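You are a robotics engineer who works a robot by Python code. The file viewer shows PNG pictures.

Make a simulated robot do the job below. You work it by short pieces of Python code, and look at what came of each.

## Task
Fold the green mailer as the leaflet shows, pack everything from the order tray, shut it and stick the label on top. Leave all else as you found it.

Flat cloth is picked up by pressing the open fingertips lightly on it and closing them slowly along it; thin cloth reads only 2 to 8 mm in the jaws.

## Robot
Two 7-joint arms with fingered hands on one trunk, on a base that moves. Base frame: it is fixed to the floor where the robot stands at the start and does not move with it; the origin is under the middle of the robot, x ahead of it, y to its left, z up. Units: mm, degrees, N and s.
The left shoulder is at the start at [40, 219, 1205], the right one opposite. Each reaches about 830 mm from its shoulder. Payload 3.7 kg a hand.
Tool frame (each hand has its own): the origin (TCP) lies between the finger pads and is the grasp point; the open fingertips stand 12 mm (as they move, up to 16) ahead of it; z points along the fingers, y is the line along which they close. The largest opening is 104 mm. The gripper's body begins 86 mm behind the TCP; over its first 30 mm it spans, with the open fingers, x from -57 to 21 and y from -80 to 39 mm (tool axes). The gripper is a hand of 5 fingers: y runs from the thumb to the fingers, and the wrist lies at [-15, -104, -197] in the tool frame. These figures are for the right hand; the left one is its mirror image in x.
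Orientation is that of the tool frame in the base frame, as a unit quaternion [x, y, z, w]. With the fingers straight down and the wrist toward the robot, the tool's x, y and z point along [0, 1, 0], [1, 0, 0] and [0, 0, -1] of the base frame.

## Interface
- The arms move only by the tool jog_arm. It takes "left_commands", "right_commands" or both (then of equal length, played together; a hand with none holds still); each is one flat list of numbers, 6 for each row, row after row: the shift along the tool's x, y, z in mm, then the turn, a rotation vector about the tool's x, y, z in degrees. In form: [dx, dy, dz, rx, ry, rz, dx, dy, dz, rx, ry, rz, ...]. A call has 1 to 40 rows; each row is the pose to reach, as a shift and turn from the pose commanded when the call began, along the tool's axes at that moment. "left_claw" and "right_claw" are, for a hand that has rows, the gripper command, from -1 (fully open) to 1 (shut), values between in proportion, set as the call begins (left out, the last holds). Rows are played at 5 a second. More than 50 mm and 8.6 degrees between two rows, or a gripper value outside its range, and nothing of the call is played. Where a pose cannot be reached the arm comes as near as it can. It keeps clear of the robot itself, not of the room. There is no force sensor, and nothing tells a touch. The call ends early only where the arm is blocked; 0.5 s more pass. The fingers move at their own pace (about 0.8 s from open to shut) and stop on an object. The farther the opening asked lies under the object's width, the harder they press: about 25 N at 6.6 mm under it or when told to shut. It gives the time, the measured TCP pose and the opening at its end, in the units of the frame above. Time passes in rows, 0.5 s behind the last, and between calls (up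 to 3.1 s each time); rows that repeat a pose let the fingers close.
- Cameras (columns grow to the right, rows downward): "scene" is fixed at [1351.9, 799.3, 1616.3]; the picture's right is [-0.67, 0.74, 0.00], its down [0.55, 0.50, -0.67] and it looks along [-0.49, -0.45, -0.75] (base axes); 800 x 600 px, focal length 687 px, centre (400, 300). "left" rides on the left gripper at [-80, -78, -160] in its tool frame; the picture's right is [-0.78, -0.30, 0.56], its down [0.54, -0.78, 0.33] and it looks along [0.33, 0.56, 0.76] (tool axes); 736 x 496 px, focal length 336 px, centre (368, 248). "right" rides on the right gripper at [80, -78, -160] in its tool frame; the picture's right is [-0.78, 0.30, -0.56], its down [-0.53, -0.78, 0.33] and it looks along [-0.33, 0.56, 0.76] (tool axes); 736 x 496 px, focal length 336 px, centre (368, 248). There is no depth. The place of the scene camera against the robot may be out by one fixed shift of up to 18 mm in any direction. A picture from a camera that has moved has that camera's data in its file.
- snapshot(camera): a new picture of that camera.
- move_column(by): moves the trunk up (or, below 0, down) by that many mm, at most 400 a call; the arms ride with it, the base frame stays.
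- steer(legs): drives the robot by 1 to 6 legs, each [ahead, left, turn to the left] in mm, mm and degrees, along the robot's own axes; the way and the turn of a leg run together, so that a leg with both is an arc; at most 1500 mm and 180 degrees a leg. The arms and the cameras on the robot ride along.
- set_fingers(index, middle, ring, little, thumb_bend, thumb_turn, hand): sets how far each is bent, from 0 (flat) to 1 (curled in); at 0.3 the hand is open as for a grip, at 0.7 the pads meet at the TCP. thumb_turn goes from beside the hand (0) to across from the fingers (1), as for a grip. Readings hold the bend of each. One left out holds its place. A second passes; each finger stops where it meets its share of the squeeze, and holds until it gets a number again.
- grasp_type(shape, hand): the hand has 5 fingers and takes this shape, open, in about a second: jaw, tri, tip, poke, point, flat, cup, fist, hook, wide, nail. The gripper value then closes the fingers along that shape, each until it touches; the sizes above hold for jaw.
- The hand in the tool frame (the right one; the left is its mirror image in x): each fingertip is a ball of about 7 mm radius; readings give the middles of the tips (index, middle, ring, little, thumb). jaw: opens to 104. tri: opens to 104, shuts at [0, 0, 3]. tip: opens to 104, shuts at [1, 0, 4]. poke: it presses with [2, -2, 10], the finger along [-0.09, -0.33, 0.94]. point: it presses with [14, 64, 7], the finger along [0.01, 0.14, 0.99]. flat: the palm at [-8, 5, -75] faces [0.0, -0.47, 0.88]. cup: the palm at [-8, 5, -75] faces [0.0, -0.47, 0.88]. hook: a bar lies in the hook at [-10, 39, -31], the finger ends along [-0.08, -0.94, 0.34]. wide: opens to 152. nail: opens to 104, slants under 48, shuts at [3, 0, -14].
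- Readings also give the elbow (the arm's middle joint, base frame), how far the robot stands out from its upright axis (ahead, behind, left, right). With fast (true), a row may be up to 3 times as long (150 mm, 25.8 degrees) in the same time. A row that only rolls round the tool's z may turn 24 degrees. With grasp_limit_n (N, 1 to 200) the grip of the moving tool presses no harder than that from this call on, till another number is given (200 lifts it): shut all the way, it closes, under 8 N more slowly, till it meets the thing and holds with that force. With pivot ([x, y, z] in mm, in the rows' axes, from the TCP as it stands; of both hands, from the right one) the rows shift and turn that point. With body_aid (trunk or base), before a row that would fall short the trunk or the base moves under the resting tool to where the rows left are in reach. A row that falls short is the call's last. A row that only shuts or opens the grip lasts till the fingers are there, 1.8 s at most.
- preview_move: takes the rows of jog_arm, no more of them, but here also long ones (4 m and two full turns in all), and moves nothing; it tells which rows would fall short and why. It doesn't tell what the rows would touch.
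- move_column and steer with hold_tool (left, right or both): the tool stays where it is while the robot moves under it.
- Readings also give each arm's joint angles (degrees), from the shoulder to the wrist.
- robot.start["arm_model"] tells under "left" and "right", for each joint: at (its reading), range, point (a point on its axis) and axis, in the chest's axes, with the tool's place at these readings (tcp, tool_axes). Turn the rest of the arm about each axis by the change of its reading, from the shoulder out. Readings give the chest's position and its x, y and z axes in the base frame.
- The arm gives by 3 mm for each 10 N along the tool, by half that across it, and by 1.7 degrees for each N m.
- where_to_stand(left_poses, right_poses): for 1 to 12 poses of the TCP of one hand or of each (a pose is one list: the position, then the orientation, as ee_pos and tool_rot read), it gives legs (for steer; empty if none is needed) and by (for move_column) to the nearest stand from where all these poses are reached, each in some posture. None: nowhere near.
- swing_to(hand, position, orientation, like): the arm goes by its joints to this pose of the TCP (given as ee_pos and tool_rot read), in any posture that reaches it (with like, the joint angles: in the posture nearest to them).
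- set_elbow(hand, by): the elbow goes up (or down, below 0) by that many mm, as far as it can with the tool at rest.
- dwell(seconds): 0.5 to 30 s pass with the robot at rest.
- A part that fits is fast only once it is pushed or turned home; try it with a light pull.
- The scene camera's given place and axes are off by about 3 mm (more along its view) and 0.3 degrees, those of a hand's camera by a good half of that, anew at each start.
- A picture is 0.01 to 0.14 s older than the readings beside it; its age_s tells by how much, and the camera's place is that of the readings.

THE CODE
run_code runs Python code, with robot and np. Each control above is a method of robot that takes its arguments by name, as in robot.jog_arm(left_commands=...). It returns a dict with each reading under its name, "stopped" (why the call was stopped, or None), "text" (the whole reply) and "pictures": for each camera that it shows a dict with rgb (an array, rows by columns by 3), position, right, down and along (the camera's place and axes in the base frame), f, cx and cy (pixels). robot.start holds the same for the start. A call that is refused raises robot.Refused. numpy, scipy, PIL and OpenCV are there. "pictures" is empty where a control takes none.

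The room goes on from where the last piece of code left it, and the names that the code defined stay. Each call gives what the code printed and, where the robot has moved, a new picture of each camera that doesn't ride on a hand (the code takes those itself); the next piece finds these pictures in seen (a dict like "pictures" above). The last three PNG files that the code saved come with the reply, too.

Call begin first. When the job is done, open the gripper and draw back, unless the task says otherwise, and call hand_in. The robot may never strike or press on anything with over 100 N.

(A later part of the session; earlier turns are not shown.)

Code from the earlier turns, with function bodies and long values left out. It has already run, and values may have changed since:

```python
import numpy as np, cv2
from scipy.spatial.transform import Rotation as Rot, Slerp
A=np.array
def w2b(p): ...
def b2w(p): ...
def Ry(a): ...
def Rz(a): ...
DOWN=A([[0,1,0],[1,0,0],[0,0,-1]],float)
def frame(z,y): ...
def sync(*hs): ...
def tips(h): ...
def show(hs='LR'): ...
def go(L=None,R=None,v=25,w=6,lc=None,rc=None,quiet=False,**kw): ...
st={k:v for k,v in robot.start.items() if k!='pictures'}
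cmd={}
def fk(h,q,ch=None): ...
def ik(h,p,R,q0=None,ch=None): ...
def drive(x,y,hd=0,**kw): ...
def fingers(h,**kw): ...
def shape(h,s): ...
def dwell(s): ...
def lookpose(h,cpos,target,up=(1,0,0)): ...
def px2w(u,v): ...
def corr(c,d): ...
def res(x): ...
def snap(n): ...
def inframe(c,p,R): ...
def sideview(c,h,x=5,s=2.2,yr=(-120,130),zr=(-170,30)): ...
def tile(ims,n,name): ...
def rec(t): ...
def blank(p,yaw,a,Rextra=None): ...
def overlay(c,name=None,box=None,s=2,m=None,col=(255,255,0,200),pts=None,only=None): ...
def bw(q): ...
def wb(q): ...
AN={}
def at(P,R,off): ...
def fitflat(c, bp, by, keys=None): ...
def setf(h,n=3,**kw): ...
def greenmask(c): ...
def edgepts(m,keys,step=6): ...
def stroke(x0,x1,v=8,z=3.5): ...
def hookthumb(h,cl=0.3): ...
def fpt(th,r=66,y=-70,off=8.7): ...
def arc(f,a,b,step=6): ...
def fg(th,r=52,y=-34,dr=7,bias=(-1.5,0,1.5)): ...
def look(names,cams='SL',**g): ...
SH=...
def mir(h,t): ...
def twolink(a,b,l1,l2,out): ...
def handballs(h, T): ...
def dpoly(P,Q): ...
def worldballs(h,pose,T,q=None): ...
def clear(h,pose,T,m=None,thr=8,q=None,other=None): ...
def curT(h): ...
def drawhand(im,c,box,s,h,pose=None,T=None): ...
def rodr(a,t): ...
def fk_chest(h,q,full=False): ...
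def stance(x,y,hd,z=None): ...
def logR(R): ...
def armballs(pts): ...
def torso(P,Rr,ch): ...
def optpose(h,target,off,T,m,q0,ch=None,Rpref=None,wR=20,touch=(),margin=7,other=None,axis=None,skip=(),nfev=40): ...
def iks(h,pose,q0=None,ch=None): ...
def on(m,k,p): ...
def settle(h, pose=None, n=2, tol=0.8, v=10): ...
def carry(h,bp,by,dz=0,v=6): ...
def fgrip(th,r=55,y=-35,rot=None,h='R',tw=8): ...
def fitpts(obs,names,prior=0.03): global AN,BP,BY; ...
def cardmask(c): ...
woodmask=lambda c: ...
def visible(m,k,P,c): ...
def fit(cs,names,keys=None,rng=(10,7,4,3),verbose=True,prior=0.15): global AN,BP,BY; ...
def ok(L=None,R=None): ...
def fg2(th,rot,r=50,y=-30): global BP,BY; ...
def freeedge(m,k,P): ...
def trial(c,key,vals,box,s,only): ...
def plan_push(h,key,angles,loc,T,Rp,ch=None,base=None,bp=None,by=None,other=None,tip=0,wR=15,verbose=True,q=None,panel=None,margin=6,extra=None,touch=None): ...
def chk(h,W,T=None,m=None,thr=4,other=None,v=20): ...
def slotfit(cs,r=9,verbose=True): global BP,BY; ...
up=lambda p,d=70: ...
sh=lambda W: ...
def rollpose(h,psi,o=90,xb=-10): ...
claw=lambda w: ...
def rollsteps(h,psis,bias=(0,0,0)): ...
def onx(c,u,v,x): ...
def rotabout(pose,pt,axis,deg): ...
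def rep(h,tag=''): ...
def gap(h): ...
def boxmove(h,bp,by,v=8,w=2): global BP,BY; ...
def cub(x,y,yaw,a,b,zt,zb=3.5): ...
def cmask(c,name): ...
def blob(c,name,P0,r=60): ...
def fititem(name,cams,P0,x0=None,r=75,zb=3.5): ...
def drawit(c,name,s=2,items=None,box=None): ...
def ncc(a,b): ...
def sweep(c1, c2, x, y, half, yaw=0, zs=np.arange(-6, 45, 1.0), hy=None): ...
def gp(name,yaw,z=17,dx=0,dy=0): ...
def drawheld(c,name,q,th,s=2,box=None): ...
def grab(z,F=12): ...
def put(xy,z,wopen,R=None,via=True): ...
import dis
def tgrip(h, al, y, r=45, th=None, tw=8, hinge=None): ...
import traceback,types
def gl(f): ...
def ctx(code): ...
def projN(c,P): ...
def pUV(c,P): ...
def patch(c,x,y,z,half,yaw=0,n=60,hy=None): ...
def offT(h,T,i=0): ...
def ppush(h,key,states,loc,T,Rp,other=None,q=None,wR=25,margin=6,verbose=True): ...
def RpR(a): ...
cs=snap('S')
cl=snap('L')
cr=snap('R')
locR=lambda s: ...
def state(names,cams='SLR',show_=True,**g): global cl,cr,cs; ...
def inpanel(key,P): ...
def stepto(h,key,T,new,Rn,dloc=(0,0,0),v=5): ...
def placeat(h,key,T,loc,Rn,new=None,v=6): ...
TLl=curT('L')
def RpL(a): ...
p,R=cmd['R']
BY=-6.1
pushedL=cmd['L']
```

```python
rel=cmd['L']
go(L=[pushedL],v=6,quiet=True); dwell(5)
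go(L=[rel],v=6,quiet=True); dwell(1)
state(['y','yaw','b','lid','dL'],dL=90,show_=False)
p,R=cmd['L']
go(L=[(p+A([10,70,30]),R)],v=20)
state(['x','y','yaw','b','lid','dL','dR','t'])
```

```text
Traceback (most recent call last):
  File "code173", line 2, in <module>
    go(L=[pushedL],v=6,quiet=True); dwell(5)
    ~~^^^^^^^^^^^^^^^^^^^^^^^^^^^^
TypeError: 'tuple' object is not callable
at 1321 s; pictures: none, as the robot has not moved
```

```python
relposeL=rel
def ctx2(code,nm,n=14):
    ins=list(dis.get_instructions(code))
    for i,I in enumerate(ins):
        if I.argval==nm and I.opname.startswith('LOAD_GLOBAL'): print(code.co_name,[ (J.opname[:10],J.argval) for J in ins[max(0,i-8):i+n]])
    for c in code.co_consts:
        if isinstance(c,types.CodeType): ctx2(c,nm,n)
for f_ in [v for v in globals().values() if isinstance(v,types.FunctionType)]: ctx2(f_.__code__,'rel',22)
fs=[v for v in globals().values() if isinstance(v,types.FunctionType)]
PROT=set(k for k,v in globals().items() if isinstance(v,types.FunctionType))
print(sorted(PROT))
SAVED={k:globals()[k] for k in PROT}
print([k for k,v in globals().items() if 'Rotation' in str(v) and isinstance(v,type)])
```

```text
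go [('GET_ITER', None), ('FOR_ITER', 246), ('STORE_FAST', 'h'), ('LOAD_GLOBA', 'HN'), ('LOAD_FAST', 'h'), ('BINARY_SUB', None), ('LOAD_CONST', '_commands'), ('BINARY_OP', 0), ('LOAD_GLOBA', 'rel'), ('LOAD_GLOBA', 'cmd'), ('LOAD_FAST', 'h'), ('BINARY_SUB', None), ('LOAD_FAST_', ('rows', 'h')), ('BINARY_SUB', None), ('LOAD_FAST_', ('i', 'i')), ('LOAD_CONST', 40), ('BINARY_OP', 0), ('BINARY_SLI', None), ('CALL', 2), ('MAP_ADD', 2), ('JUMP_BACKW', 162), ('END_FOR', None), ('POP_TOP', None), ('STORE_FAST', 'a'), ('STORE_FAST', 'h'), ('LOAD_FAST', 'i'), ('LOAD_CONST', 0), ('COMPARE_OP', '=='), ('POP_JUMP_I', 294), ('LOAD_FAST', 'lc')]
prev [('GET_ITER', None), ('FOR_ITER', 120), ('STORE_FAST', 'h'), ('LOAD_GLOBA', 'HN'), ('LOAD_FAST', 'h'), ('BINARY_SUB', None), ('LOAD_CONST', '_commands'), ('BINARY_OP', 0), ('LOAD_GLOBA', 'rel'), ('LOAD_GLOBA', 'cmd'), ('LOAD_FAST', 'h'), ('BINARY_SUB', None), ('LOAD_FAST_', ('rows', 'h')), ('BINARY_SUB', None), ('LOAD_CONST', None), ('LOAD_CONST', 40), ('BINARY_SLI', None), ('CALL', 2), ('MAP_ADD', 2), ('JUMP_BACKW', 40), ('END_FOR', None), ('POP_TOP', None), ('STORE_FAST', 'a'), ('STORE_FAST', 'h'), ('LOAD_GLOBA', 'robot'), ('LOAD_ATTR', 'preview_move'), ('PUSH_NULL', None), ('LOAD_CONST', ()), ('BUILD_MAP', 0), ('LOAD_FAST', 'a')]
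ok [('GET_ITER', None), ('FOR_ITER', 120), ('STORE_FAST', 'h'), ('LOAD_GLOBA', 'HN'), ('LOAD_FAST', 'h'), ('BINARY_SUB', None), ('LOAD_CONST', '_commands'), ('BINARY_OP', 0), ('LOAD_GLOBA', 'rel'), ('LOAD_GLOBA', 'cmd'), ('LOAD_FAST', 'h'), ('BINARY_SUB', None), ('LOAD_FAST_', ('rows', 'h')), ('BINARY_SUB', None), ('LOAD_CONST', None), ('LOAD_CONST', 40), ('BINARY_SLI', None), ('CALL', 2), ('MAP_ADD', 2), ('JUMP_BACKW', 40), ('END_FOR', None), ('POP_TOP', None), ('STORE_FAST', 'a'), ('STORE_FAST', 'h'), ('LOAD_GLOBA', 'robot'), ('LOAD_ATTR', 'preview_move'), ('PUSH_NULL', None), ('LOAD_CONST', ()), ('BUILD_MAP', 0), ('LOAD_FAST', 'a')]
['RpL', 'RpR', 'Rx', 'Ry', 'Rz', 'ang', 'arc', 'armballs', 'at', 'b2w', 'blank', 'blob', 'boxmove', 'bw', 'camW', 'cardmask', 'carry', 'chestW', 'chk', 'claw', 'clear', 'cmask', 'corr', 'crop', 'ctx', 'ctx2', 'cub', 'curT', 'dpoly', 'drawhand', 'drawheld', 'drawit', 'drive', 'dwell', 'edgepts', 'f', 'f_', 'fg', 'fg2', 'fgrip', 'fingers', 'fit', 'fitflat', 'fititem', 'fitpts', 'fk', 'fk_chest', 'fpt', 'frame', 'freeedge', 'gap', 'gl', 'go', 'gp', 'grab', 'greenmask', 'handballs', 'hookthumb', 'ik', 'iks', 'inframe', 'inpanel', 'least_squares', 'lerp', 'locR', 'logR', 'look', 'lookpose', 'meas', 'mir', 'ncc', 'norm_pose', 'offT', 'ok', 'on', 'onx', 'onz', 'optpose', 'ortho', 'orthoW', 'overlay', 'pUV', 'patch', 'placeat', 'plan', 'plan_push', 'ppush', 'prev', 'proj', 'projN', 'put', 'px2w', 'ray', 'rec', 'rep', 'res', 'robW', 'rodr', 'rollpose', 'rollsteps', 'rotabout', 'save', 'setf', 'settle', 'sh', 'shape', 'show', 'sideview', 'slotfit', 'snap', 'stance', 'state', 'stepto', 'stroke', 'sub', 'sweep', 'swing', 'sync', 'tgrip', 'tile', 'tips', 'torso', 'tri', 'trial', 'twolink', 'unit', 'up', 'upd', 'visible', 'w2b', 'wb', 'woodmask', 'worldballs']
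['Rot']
at 1321 s; pictures: none, as the robot has not moved
```

```python
def rel(p0,rows):
    o=[]
    for p_,R_ in rows:
        o+=list(p0[1].T@(p_-p0[0]))+list(np.degrees(Rot.from_matrix(p0[1].T@R_).as_rotvec()))
    return [float(x) for x in o]
SAVED['rel']=rel
p,R=cmd['L']
tst=(p+A([10,70,30]),Rz(10)@R)
print(ok(L=[tst]))
print(np.round(w2b(tst[0]+tst[1]@offT('L',curT('L')))))
```

```text
every row is in reach left fingertips at the last pose, as now bent (base frame): [[929.0, 509.0, 974.0], [973.0, 588.0, 981.0], [985.0, 592.0, 971.0], [995.0, 593.0, 964.0], [893.0, 647.0, 1024.0]]
[929. 509. 974.]
at 1321 s; pictures: scene
```

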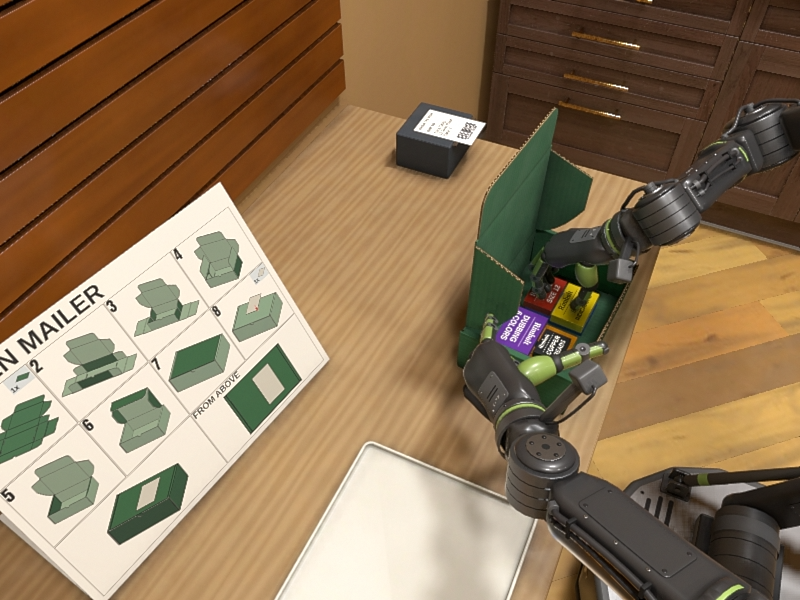

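```python
go(L=[pushedL],v=6,quiet=True); dwell(5)
go(L=[relposeL],v=6,quiet=True); dwell(1)
state(['y','yaw','b','lid','dL'],dL=90,show_=False)
p,R=cmd['L']
go(L=[(p+A([10,70,30]),R)],v=20)
state(['x','y','yaw','b','lid','dL','dR','t'])
```

```text
fit y=30.0 yaw=-6.0 b=90.4 lid=0.2 dL=89.2 n 252 med 0.45
L p [138.5 255.1 159.4] err [-1.9 -0.1  0.9] 0.2deg w 132.6 q [27, 66, -44, 91, 145, -40, -28]
fit x=137.8 y=28.2 yaw=-6.0 b=95.0 lid=-4.7 dL=89.3 dR=89.3? t=1.7 n 326 med 0.41
at 1332 s; pictures: scene, l.png, r.png, c.png
```

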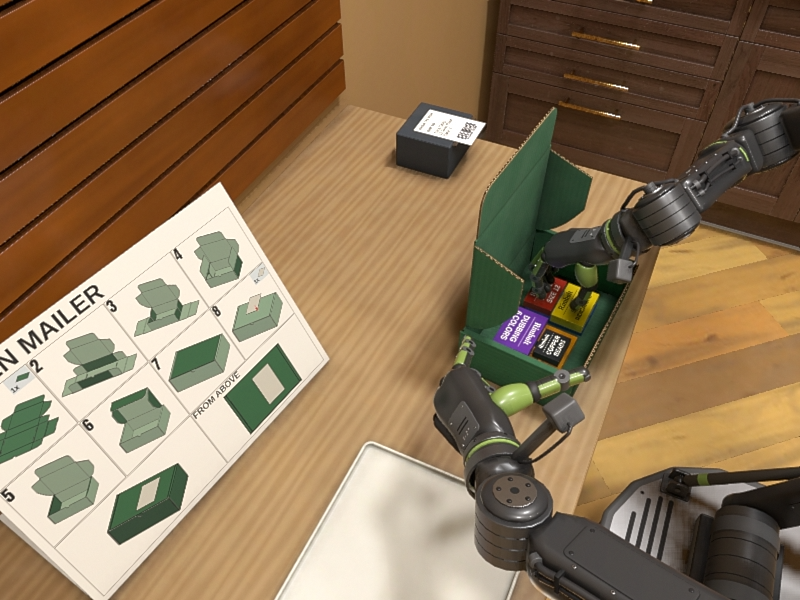

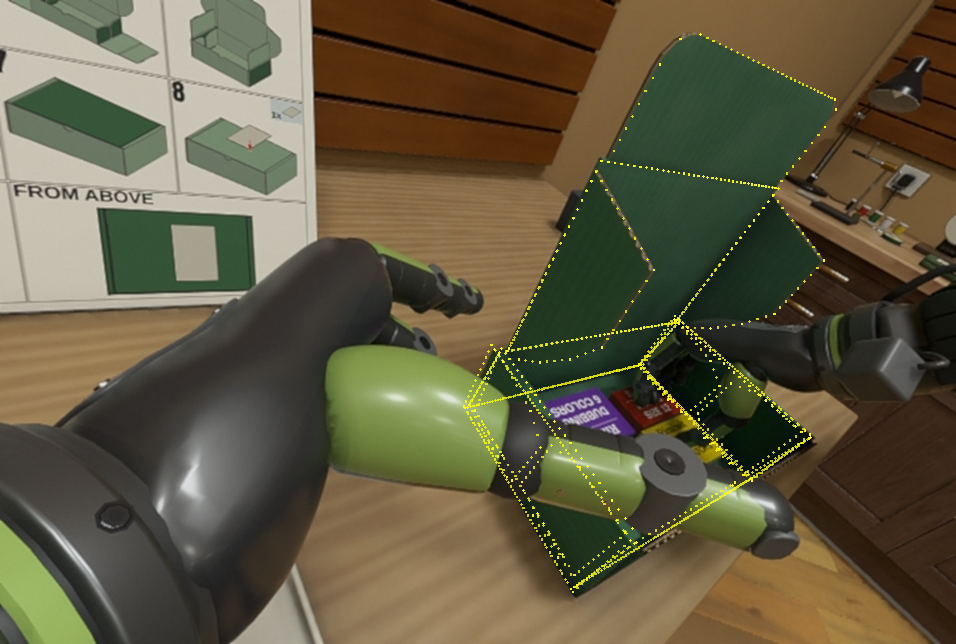

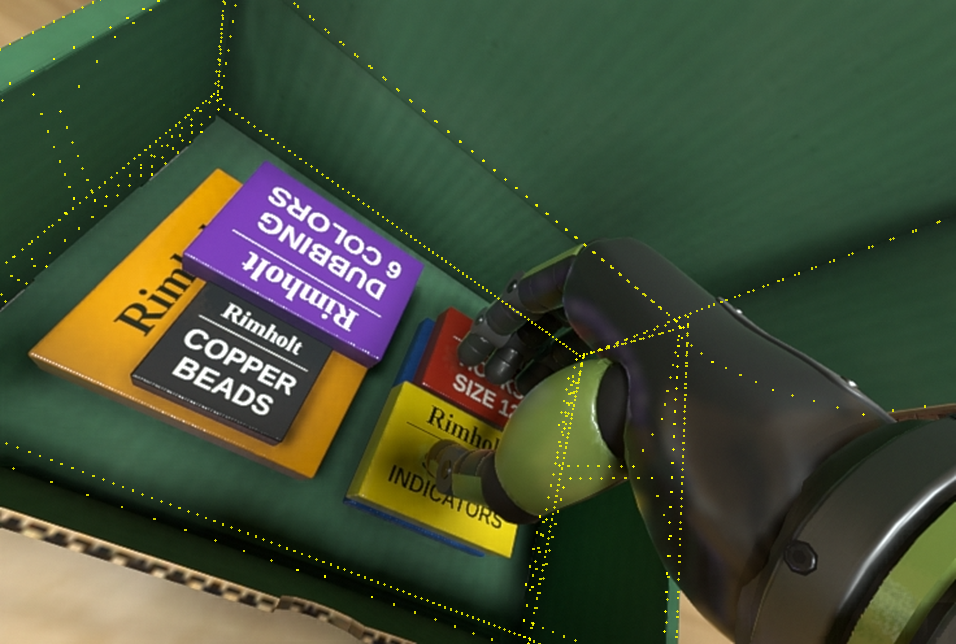

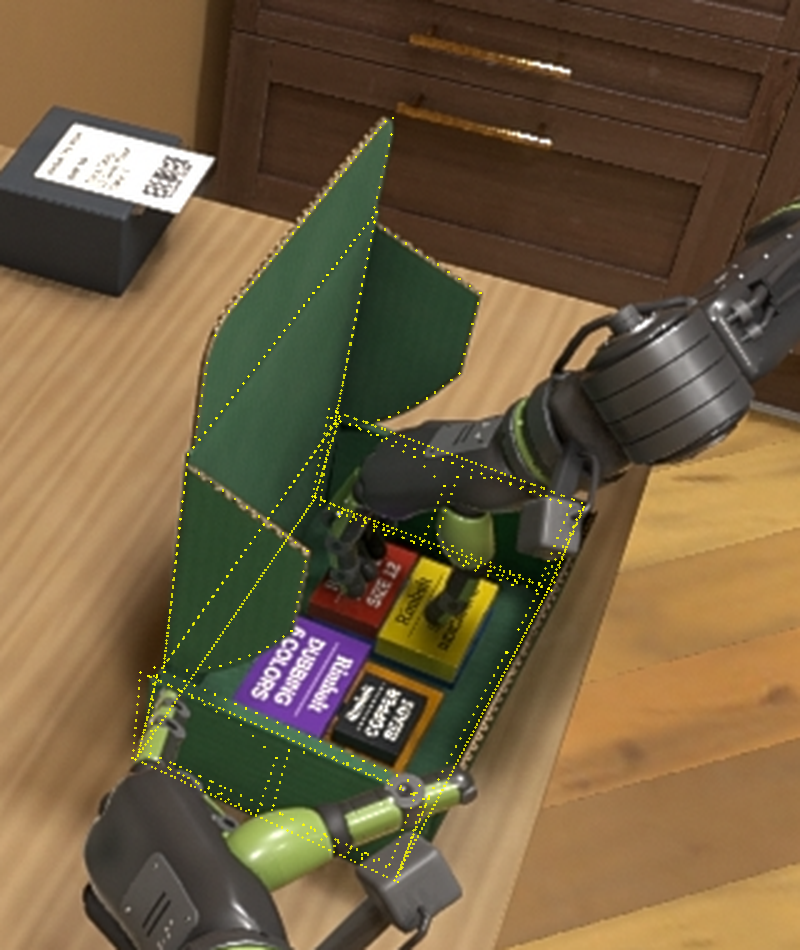

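```python
BP=A([131.5,29.5]); BY=-6.0; AN.update(b=90.3,lid=0.3,dL=89.3,dR=90.5,t=1.5)
xb=Rz(BY)@A([1,0,0]); yb=Rz(BY)@A([0,1,0])
mB=blank(BP,BY,{**AN,'b':87,'lid':-22})
def minz(h,pose,T,q):
    P_,Rr,Lb=worldballs(h,pose,T,q); i=np.argmin(P_[:,2]-Rr); return round(float(P_[i,2]-Rr[i]),1),Lb[i]
print(np.round(SH['point'] if not callable(SH['point']) else SH['point'](0),1))
for nm,T in (('point',SH['point']),('jaw',SH['jaw'](0))):
  for zz,yy in (([-0.35,0.65,-0.67],[0.5,0.6,0.5]),([-0.3,0.5,-0.8],[0,1,0.6]),([-0.4,0.75,-0.55],[0.8,0.3,0.5])):
    Rp=Rz(BY)@frame(zz,yy); tg=bw([91,-72,22])
    q,_=iks('R',at(tg,Rp,T[0]),A([40,50,-45,75,125,-60,-15.]))
    pose,q,cost=optpose('R',tg,T[0],T,mB,q,None,Rp,wR=30,touch=('indT','indM','thT'),margin=8)
    print(nm,np.round(q),cost,np.round(pose[1][:,2],2),np.round(pose[1][:,1],2),clear('R',pose,T,mB,10,q),minz('R',pose,T,q))
```

```text
[[ 13.   62.    2.8]
 [-10.6  -7.5 -56.3]
 [-25.2  -9.8 -62. ]
 [-36.   -9.3 -67.7]
 [ 18.4  30.6 -27.1]]
point [ 43.  15. -25.  27. 101. -80. -78.] 18.2 [-0.26  0.59 -0.77] [0.5  0.76 0.41] b/thT:-8 oR/thM:-8 b/thM:-7 beR/thM:-6 iR/thM:-6 b/indT:0 b/indM:1 iR/thT:2 beR/thT:4 (6.0, np.str_('rinP'))
point [ 56.  13. -42.  20.  98. -81. -98.] 13.4 [-0.12  0.29 -0.95] [0.07 0.96 0.29] b/thM:-1 b/thT:-1 beR/thM:-1 oR/thM:-1 b/indT:0 b/indM:1 dR/palm:4 lid/palm:4 b/indP:5 (14.5, np.str_('indT'))
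point [ 42.  21. -39.  35. 112. -73. -66.] 21.1 [-0.33  0.59 -0.74] [0.61 0.73 0.32] oR/thM:-10 b/thT:-7 beR/thM:-7 iR/thM:-7 b/thM:-5 b/indT:0 b/indM:1 iR/thT:2 table/litM:4 (3.8, np.str_('litP'))
jaw [ 55.  11. -48.  20. 112. -77. -81.] 15.0 [-0.27  0.46 -0.85] [0.36 0.86 0.35] b/indT:0 b/thB:0 beR/thB:0 oR/thB:1 b/thM:2 b/indM:3 b/thT:3 beR/thM:3 oR/thM:4 (4.5, np.str_('rinT'))
jaw [ 56.   9. -45.  18. 106. -79. -83.] 13.4 [-0.27  0.4  -0.87] [0.3  0.9  0.32] b/indT:0 b/indM:2 b/thB:2 beR/thB:2 b/thM:3 oR/thB:3 b/thT:4 dR/palm:4 lid/palm:4 (5.7, np.str_('rinT'))
jaw [ 57.  13. -61.  20. 126. -74. -77.] 21.0 [-0.31  0.48 -0.82] [0.43 0.84 0.33] b/indT:0 b/thB:0 beR/thB:0 oR/thB:0 b/thM:1 b/thT:1 beR/thM:2 table/rinT:2 b/indM:3 (2.0, np.str_('rinT'))
at 1332 s; pictures: none, as the robot has not moved
```

```python
ch=stance(-300,50,0,405)
for zz,yy in (([-0.45,-0.72,-0.52],[1,0,0.0]),([-0.3,-0.75,-0.6],[1,0,-0.1]),([-0.35,-0.7,-0.62],[1,0,0.3])):
    Rp=Rz(BY)@frame(zz,yy); tg=bw([91,102,22]); T=TLl
    q,_=iks('L',at(tg,Rp,offT('L',T)),A([40,45,-45,60,125,-70,-20.]),ch)
    pose,q,cost=optpose('L',tg,offT('L',T),T,mB,q,ch,Rp,wR=30,touch=('indT','indM'),margin=8)
    print(np.round(q),cost,np.round(pose[1][:,2],2),np.round(pose[1][:,1],2),clear('L',pose,T,mB,10,None),minz('L',pose,T,None), np.round(wb(pose[0]+pose[1]@offT('L',T,4))))
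    stopP=pose
def hingeB(b,lid): return wb(on(blank(BP,BY,{**AN,'b':b,'lid':lid}),'t',[0,0,0]))
q=A([77,13,-62,89,44,-94,53.])
for al,th,b,lid in ((0,0,90,0),(30,18,90,0),(60,42,88,-5),(90,72,87,-20)):
    ps=tgrip('R',al,70,r=45,th=th,hinge=hingeB(b,lid)); q,e=iks('R',ps,q,ch)
    m_=blank(BP,BY,{**AN,'b':b,'lid':lid,'t':th-(b+lid-90)})
    print(al,np.round(q),e,clear('R',ps,SH['jaw'](2),m_,10,None,worldballs('L',stopP,TLl,None)))
```

```text
[ 44.  33. -52.  62. 110. -66.  -1.] 2.3 [-0.57 -0.66 -0.5 ] [ 0.82 -0.49 -0.29] b/indT:0 b/indM:1 beL/indM:3 oL/indM:4 oL/indP:6 b/indP:8 beL/indP:8 iL/indM:9 (14.2, np.str_('litP')) [ -8. 144. 131.]
[ 42.  36. -53.  71. 104. -59.  11.] 6.3 [-0.51 -0.68 -0.52] [ 0.86 -0.39 -0.33] b/indT:0 b/indM:1 beL/indM:2 oL/indM:2 oL/indP:4 b/indP:5 beL/indP:5 iL/indM:8 (14.5, np.str_('indT')) [ -8. 128. 136.]
[ 42.  32. -50.  58. 115. -65. -20.] 4.7 [-0.52 -0.64 -0.57] [ 0.81 -0.58 -0.08] b/indT:0 b/indM:1 beL/indM:2 oL/indM:2 oL/indP:5 b/indP:6 beL/indP:6 iL/indM:8 table/litM:8 (8.0, np.str_('litP')) [-24. 158. 106.]
0 [  82.    6.  -65.   91.   44. -103.   67.] 0.3 t/indT:-1 t/thT:0 t/midT:1 t/indM:2 t/thM:3 t/rinT:4 t/midM:6 t/litT:8 t/rinM:9
30 [  86.   10.  -87.  112.   20. -103.   87.] 0.3 t/indT:-2 t/indM:-1 t/midT:1 t/thT:1 t/rinT:3 t/litM:4 t/litT:4 t/midM:4 t/thM:5
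60 [  67.    9.  -93.  112.  -31. -103.   79.] 0.3 t/indM:-2 t/indT:-2 t/midT:0 t/thT:0 t/litM:2 t/litT:2 t/rinT:2 t/midM:3 t/rinM:4
90 [  56.    8. -100.   86.  -70.  -96.   95.] 0.3 t/indM:-2 t/indT:-2 t/midT:0 t/thT:0 t/litM:2 t/litT:2 t/rinT:2 t/midM:3 t/rinM:4
at 1332 s; pictures: none, as the robot has not moved
```

```python
p,R=cmd['R']
go(R=[(p+A([0,0,22]),R)],v=8)
W2=[(p+A([0,0,95]),R),(bw([-60,-20,170]),R),(bw([-60,-20,300]),Rz(10)@R)]
print(chk('R',W2,thr=8))
go(R=W2,v=25)
p,R=cmd['L']
go(L=[(p+A([0,50,40]),R)],v=25)
drive(-302,50,0)
r=robot.move_column(by=405-b2w(A(st['chest position']))[2]); st.update({k:v for k,v in r.items() if k!='pictures'}); sync(); show()
print(b2w(A(st['chest position'])))
state(['y','yaw','b','lid','dL','dR','t'])
```

```text
R p [125.1 -12.   55.6] err [0.6 1.4 0.4] 0.5deg w 33.9 q [42, 19, -70, 106, 11, -94, 77]
every row is in reach right fingertips at the last pose, as now bent (base frame): [[689.0, 541.0, 1098.0], [673.0, 536.0, 1098.0], [657.0, 529.0, 1102.0], [645.0, 522.0, 1114.0], [666.0, 586.0, 1100.
None
R p [ 71.2  16.2 302.4] err [1.5 0.3 2.4] 0.2deg w 33.9 q [86, 17, -71, 123, 57, -111, 89]
L p [139.1 304.3 199.7] err [-1.4 -0.9  1.2] 0.2deg w 133.5 q [27, 72, -40, 89, 149, -48, -27]
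drive None [-305.3   50.5] 0.3
L p [160.9 343.2 176.5] err [0. 0. 0.] 0.0deg w 133.5 q [28, 72, -41, 89, 149, -48, -27]
R p [ 94.4  55.7 279.5] err [0. 0. 0.] 0.0deg w 33.9 q [86, 17, -71, 123, 57, -111, 89]
[-299.95071431   55.94147822  406.1       ]
fit y=28.7 yaw=-5.9 b=90.5 lid=-0.1 dL=90.2 dR=89.9? t=2.2 n 469 med 0.73
at 1340 s; pictures: scene, l.png, r.png, c.png
```

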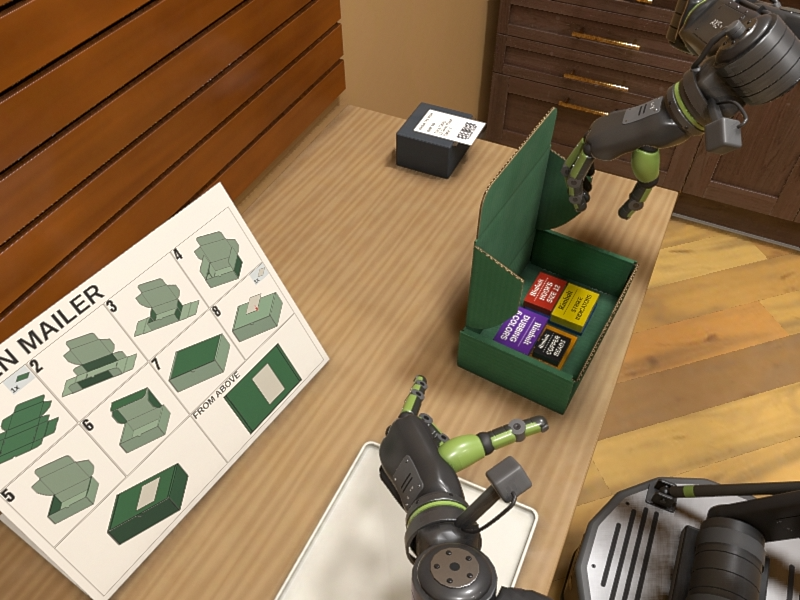

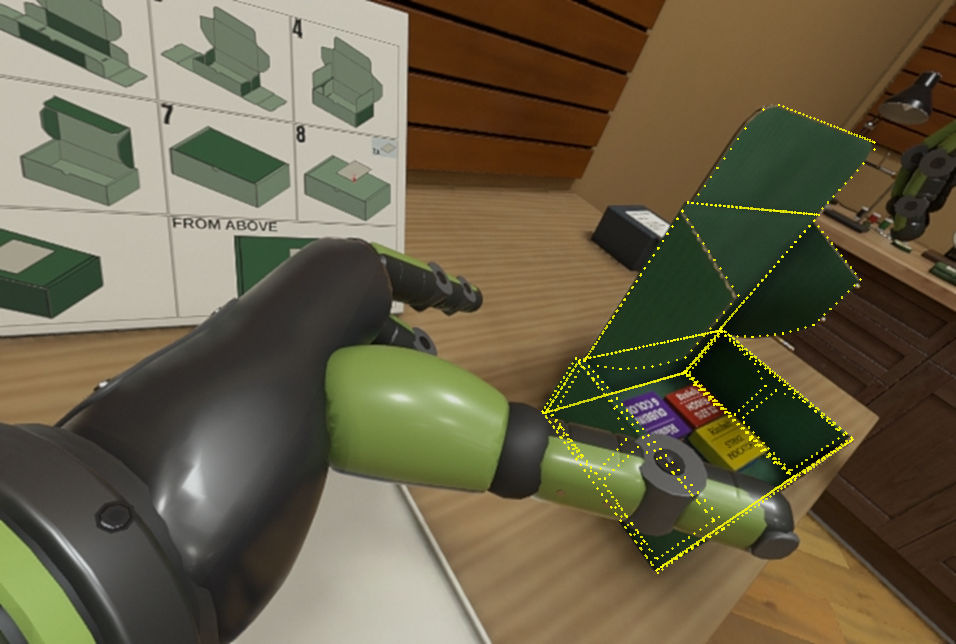

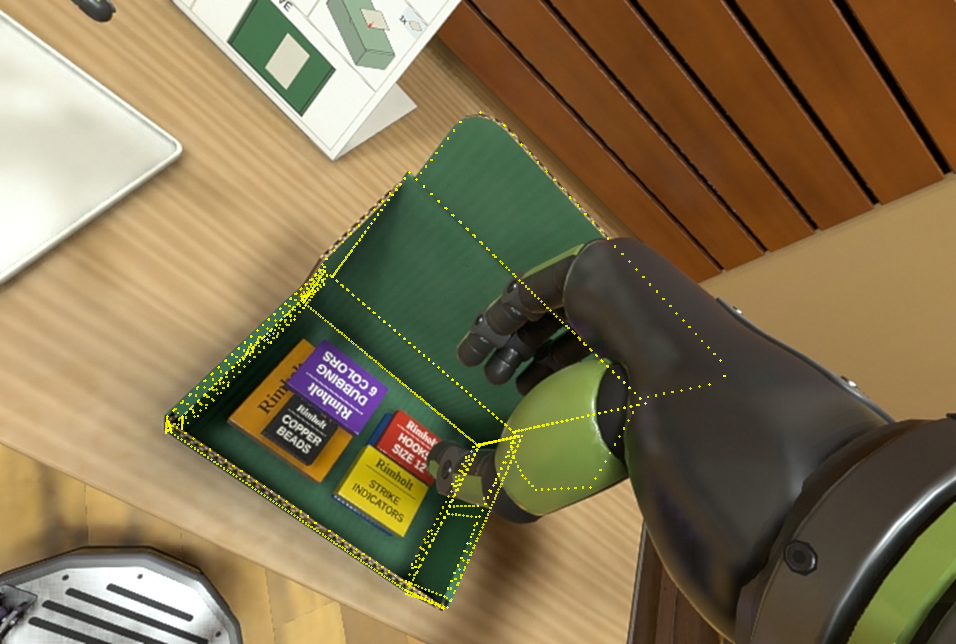

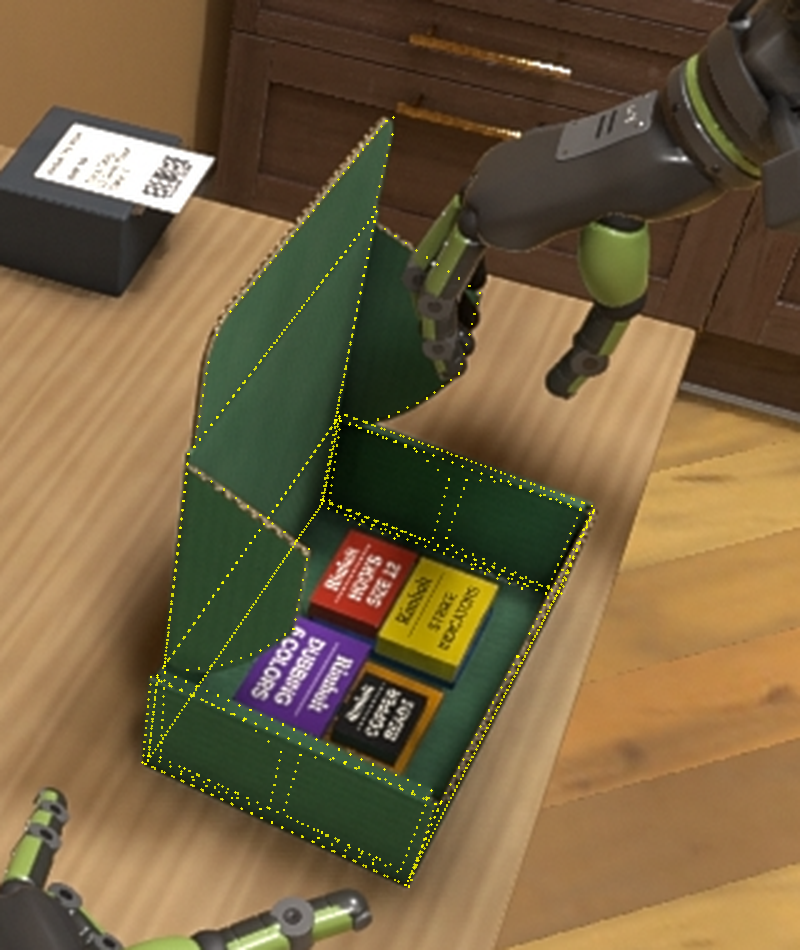

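```python
xb=Rz(BY)@A([1,0,0]); yb=Rz(BY)@A([0,1,0])
mB=blank(BP,BY,{**AN,'b':87,'lid':-22})
Rp=Rz(BY)@frame([-0.55,-0.66,-0.5],[0.8,-0.55,-0.17]); tg=bw([91,102,22])
stopP=at(tg,Rp,offT('L',TLl))
q,e=iks('L',stopP,A([44,33,-52,62,110,-66,-1.])); print(np.round(q),e,clear('L',stopP,TLl,mB,10,q),minz('L',stopP,TLl,q),np.round(wb(stopP[0]+Rp@offT('L',TLl,4))))
WL=[(stopP[0]+A([5,90,70]),Rp),(stopP[0]+A([10,45,10]),Rp),(stopP[0]+xb*7,Rp)]
print(chk('L',WL,thr=5))
print(ok(L=WL)[:600])
grip=tgrip('R',0,68,r=45,th=1)
WR=[(A([130,80,335]),Rz(10)@DOWN),up(grip,48),grip]
print(chk('R',WR,T=SH['jaw'](50)))
```

```text
[ 46.  26. -48.  47. 111. -75. -19.] 0.2 b/indT:0 b/indM:2 beL/indM:5 oL/indM:6 table/litM:8 table/litP:8 oL/indP:9 (7.6, np.str_('litP')) [-10. 166. 117.]
  row 11 / 14 [199. 192.  35.] oL/indT:2
  row 12 / 14 [198. 177.  31.] b/indT:4 oL/indM:4
  row 13 / 14 [197. 162.  28.] b/indT:4
every row is in reach left fingertips at the last pose, as now bent (base frame): [[823.0, 436.0, 824.0], [903.0, 467.0, 850.0], [916.0, 466.0, 841.0], [925.0, 464.0, 834.0], [867.0, 543.0, 917.0]]
None
every row is in reach left fingertips at the last pose, as now bent (base frame): [[823.0, 436.0, 824.0], [903.0, 467.0, 850.0], [916.0, 466.0, 841.0], [925.0, 464.0, 834.0], [867.0, 543.0, 917.0]]
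every row is in reach right fingertips at the last pose, as now bent (base frame): [[801.0, 422.0, 1086.0], [785.0, 418.0, 1086.0], [769.0, 411.0, 1090.0], [757.0, 405.0, 1102.0], [779.0, 469.0, 1087.
None
at 1340 s; pictures: scene
```

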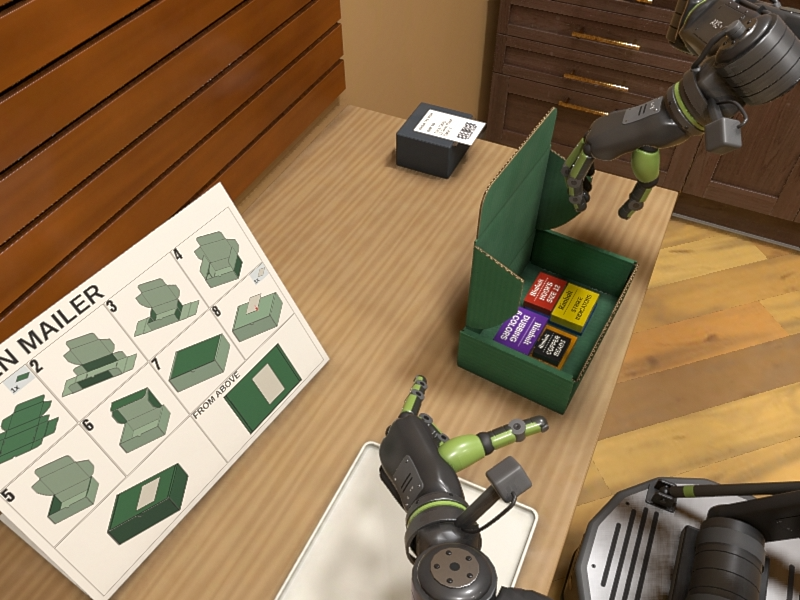

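```python
stopP=at(bw([91,102,26]),Rp,offT('L',TLl))
WL=[(stopP[0]+A([10,90,70]),Rp),(stopP[0]+xb*16+yb*45+A([0,0,8]),Rp),(stopP[0]+xb*12,Rp)]
print(chk('L',WL,thr=5))
go(L=WL,v=20)
go(L=[(stopP[0]-xb*12,Rp)],v=4)
print(np.round(tips('L')[0],1))
BY+=3; BP=BP-A([6,0])
state(['x','y','yaw','lid','dL','dR','t'])
print(np.round(wb(tips('L')[0]),1))
```

```text
every row is in reach left fingertips at the last pose, as now bent (base frame): [[824.0, 431.0, 828.0], [904.0, 462.0, 854.0], [917.0, 461.0, 845.0], [926.0, 459.0, 838.0], [868.0, 538.0, 921.0]]
None
L p [201.8 163.1  32.6] err [-0.4  1.7  0.7] 0.1deg w 133.5 q [52, 27, -61, 45, 122, -72, -22]
L p [177.4 165.9  32.5] err [-1.   2.   0.6] 0.1deg w 134.2 q [48, 32, -60, 55, 122, -69, -18]
[216.9 124.   28.7]
fit x=126.6 y=27.2 yaw=-2.8 lid=1.6 dL=91.4 dR=88.0? t=0.5 n 441 med 0.75
[ 85.4 101.2  28.7]
at 1346 s; pictures: scene, l.png, r.png, c.png
```

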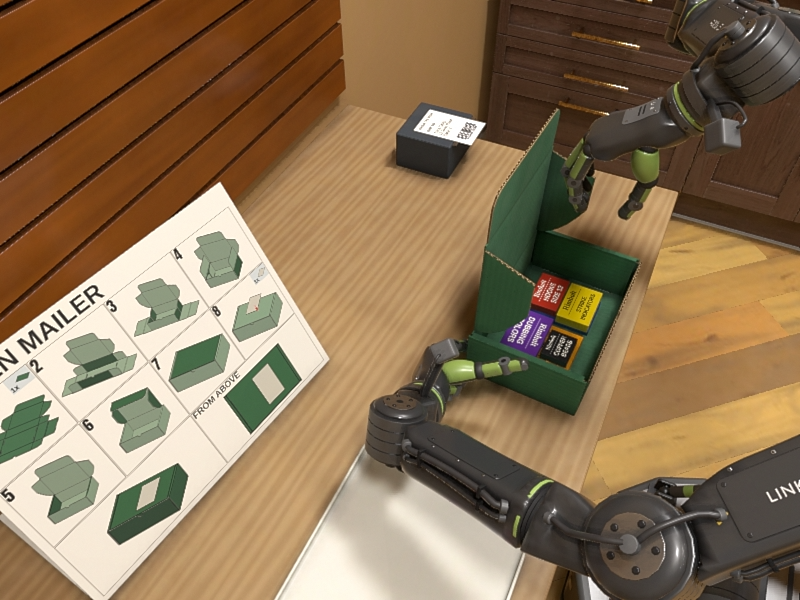

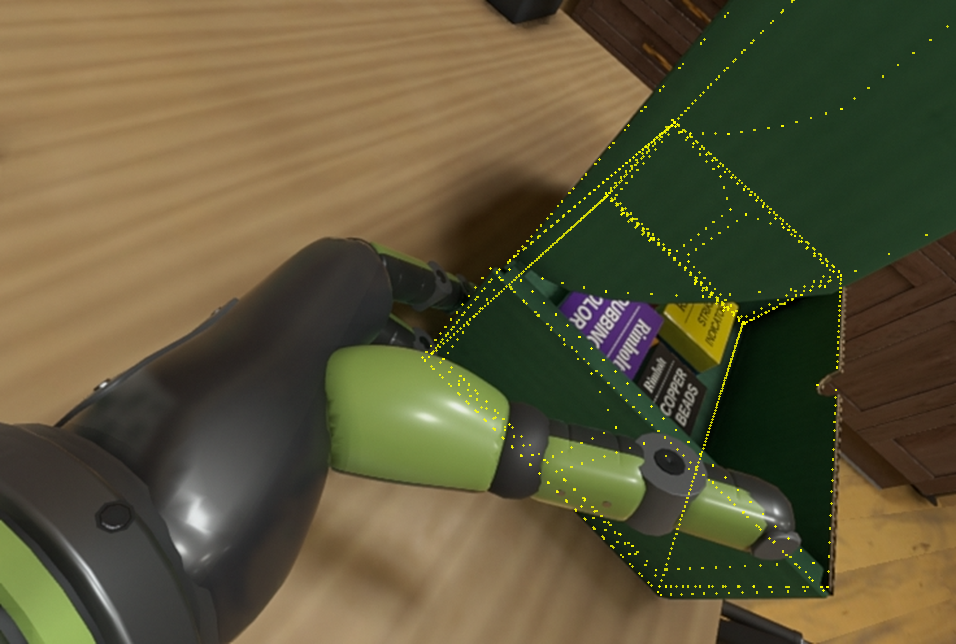

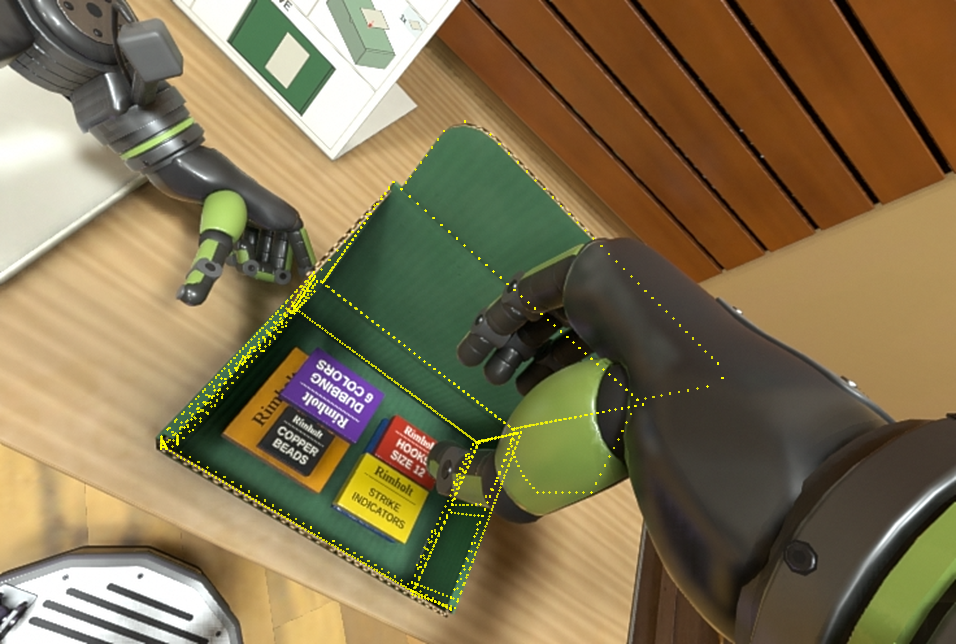

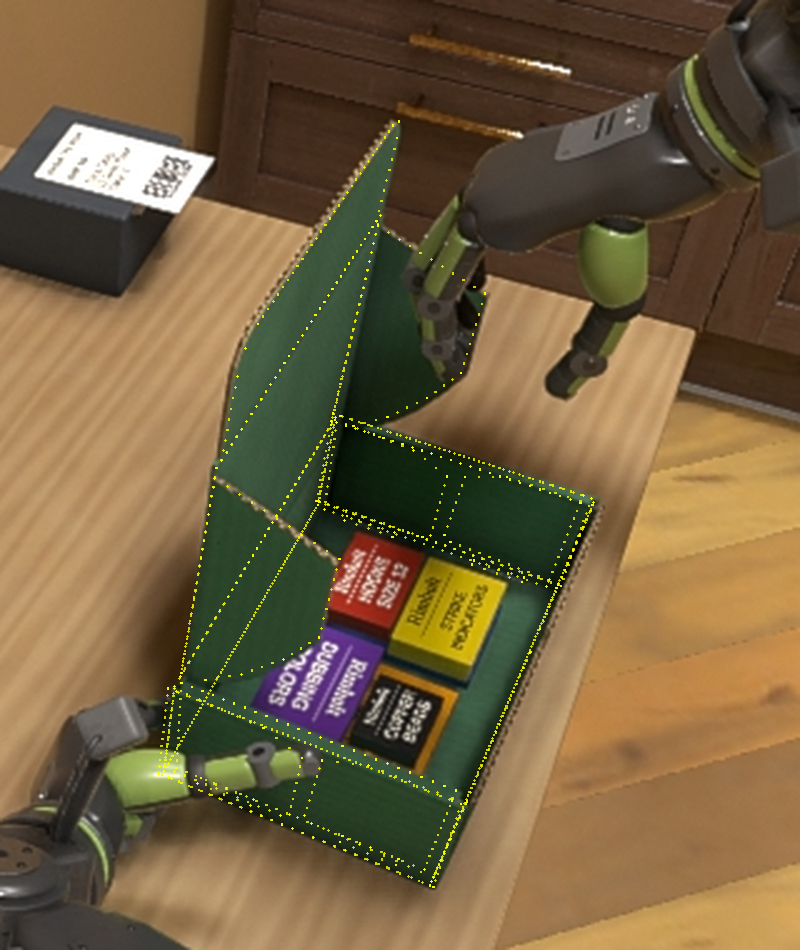

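```python
BP=A([124.5,27.5]); AN.update(lid=0.7,t=1.2,dL=90.3,dR=89.8)
xb=Rz(BY)@A([1,0,0]); yb=Rz(BY)@A([0,1,0])
YG=72
grip=tgrip('R',0,YG,r=45,th=2)
WR=[(A([130,80,335]),Rz(10)@DOWN),up(grip,48)]
go(R=WR,v=25,rc=claw(50))
go(R=[grip],v=12); settle('R')
ps=cmd['R']; dcorr=ps[0]-grip[0]
go(R=[ps,ps],rc=claw(18))
go(R=[ps,ps],rc=1,grasp_limit_n=200)
print(np.round([wb(t) for t in tips('R')],1))
def tp(al,th,b,lid,r=45):
    p_,R_=tgrip('R',al,YG,r=r,th=th,hinge=hingeB(b,lid)); return (p_+dcorr,R_)
Wt=[tp(15,8,90.3,0.7),tp(30,16,90,0),tp(45,28,89.5,-1)]
go(R=Wt,v=6,w=3)
state(['y','yaw','b','lid','t'],t=28,lid=0)
print(np.round([inpanel('t',t) for t in tips('R')],1))
```

```text
R p [202.3  96.7 337.1] err [-1.2  1.   1.2] 0.3deg w 48.0 q [100, 12, -78, 94, 64, -94, 73]
R p [202.3  97.5 288.6] err [-1.2  1.8  0.7] 0.3deg w 48.0 q [95, 13, -80, 97, 59, -92, 76]
R p [204.1  96.  287. ] err [0.  1.2 1.7] 0.4deg w 15.2 q [94, 13, -81, 97, 59, -91, 76]
R p [203.7  94.9 285.6] err [-0.3  0.   0.3] 0.2deg w 0.2 q [94, 13, -81, 97, 59, -91, 76]
[[ 82.6  78.3 282.4]
 [ 83.8  62.5 282.8]
 [ 82.6  43.6 284.7]
 [ 84.9  29.  297. ]
 [ 69.6  72.1 283.6]]
R p [188.6  97.2 281.6] err [-1.9  1.7  2.7] 0.7deg w 0.2 q [96, 9, -105, 120, 11, -105, 102]
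fit y=33.5 yaw=-7.6 b=95.2 lid=-5.2 t=29.0 n 232 med 0.45
[[ 44.3  79.7 -11.7]
 [ 45.   63.2 -11.7]
 [ 47.6  45.9 -11.9]
 [ 59.5  30.4 -13.3]
 [ 43.2  72.2   1.2]]
at 1357 s; pictures: scene, l.png, r.png, c.png
```

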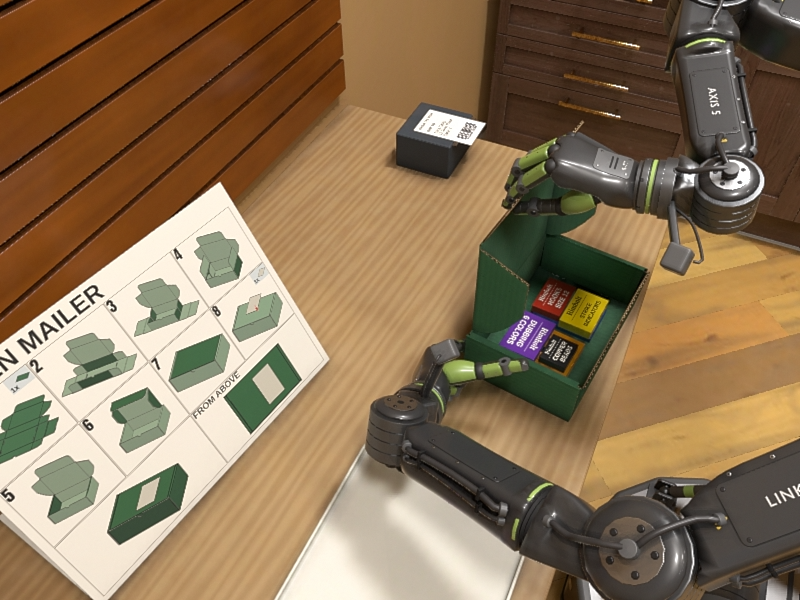

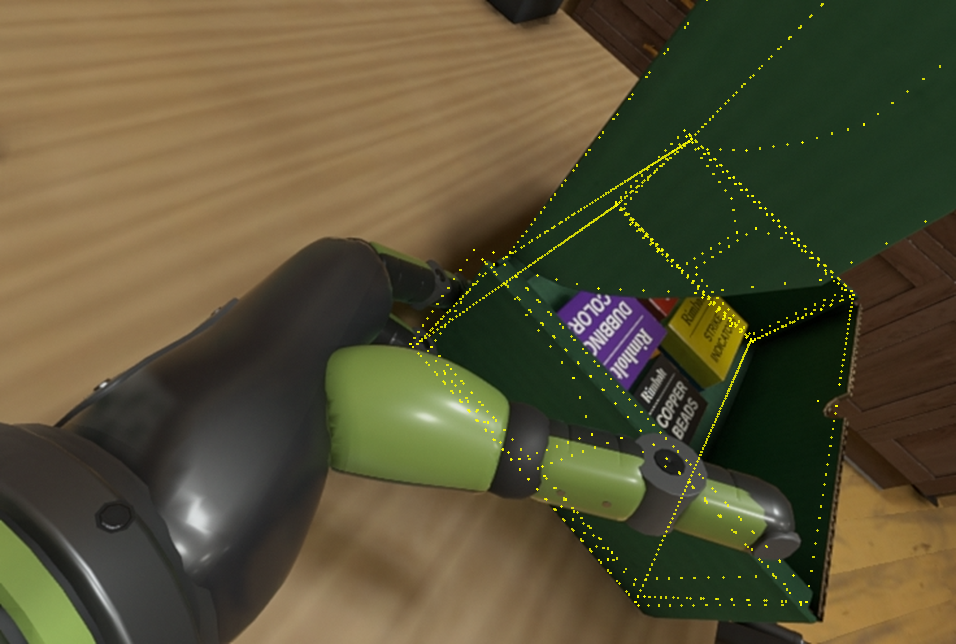

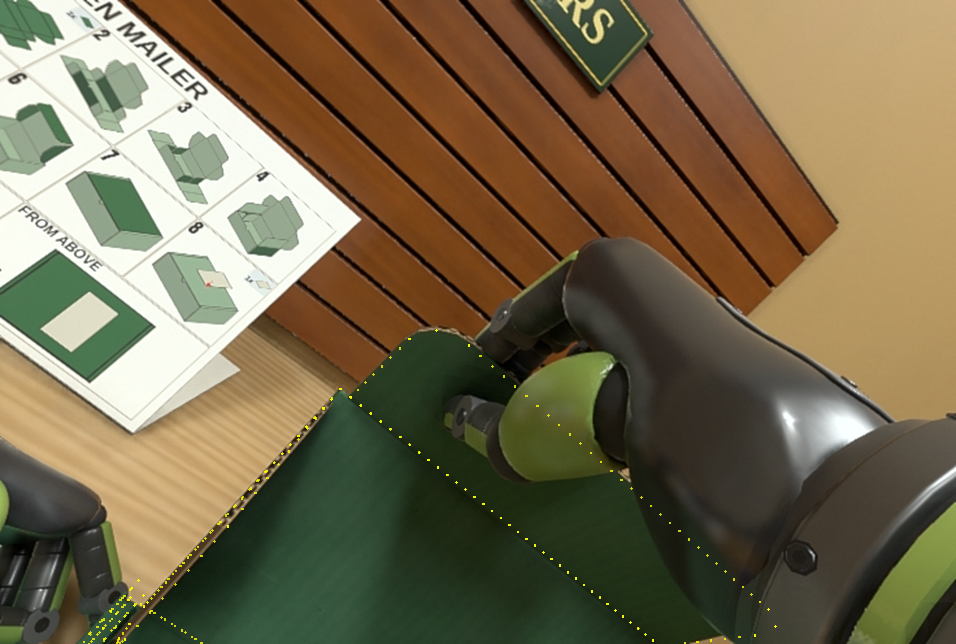

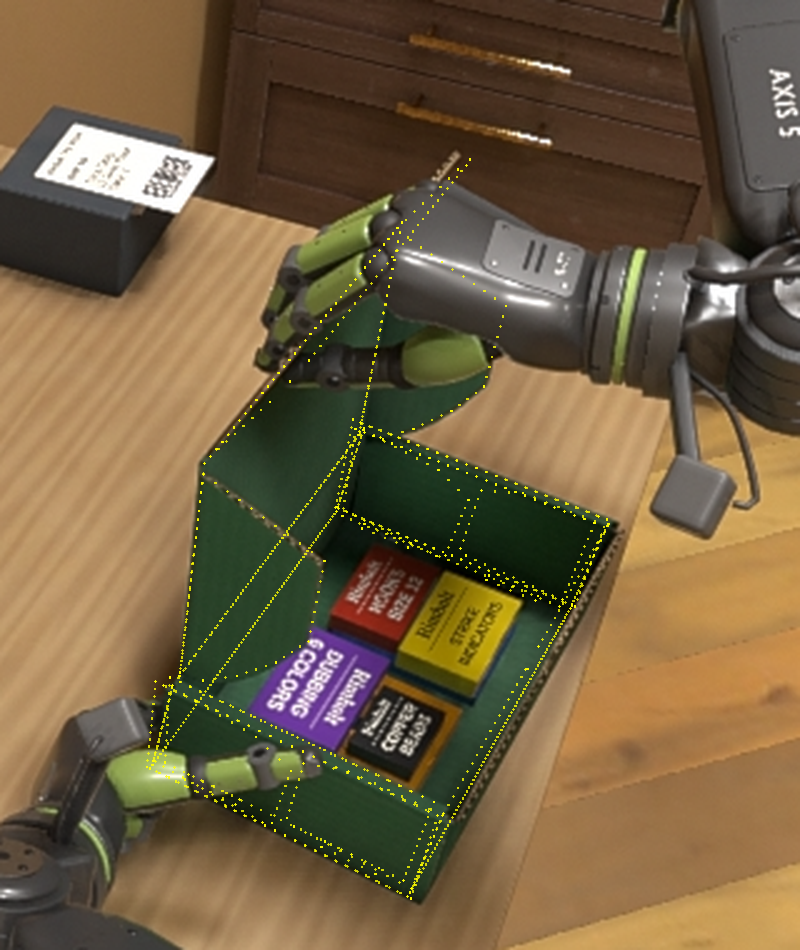

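```python
BP=BP-A([6,0]); AN.update(b=90.3,lid=-0.5)
fit([cs,cl,cr],['x','y','yaw','lid','t'])
print(np.round([inpanel('t',t) for t in tips('R')],1), np.round(wb(tips('L')[0]),1))
overlay(cl,'l.png',None,1.3); overlay(cs,'c.png',(400,60,720,440),2.5)
```

```text
fit x=120.1 y=34.5 yaw=-6.5 lid=0.1 t=28.2 n 261 med 0.65
[[ 43.8  78.  -11.9]
 [ 44.6  61.5 -11.6]
 [ 47.4  44.2 -11.5]
 [ 59.4  28.8 -12.5]
 [ 42.7  70.7   1.2]] [ 86.7 100.   28.4]
at 1357 s; pictures: l.png, c.png
```

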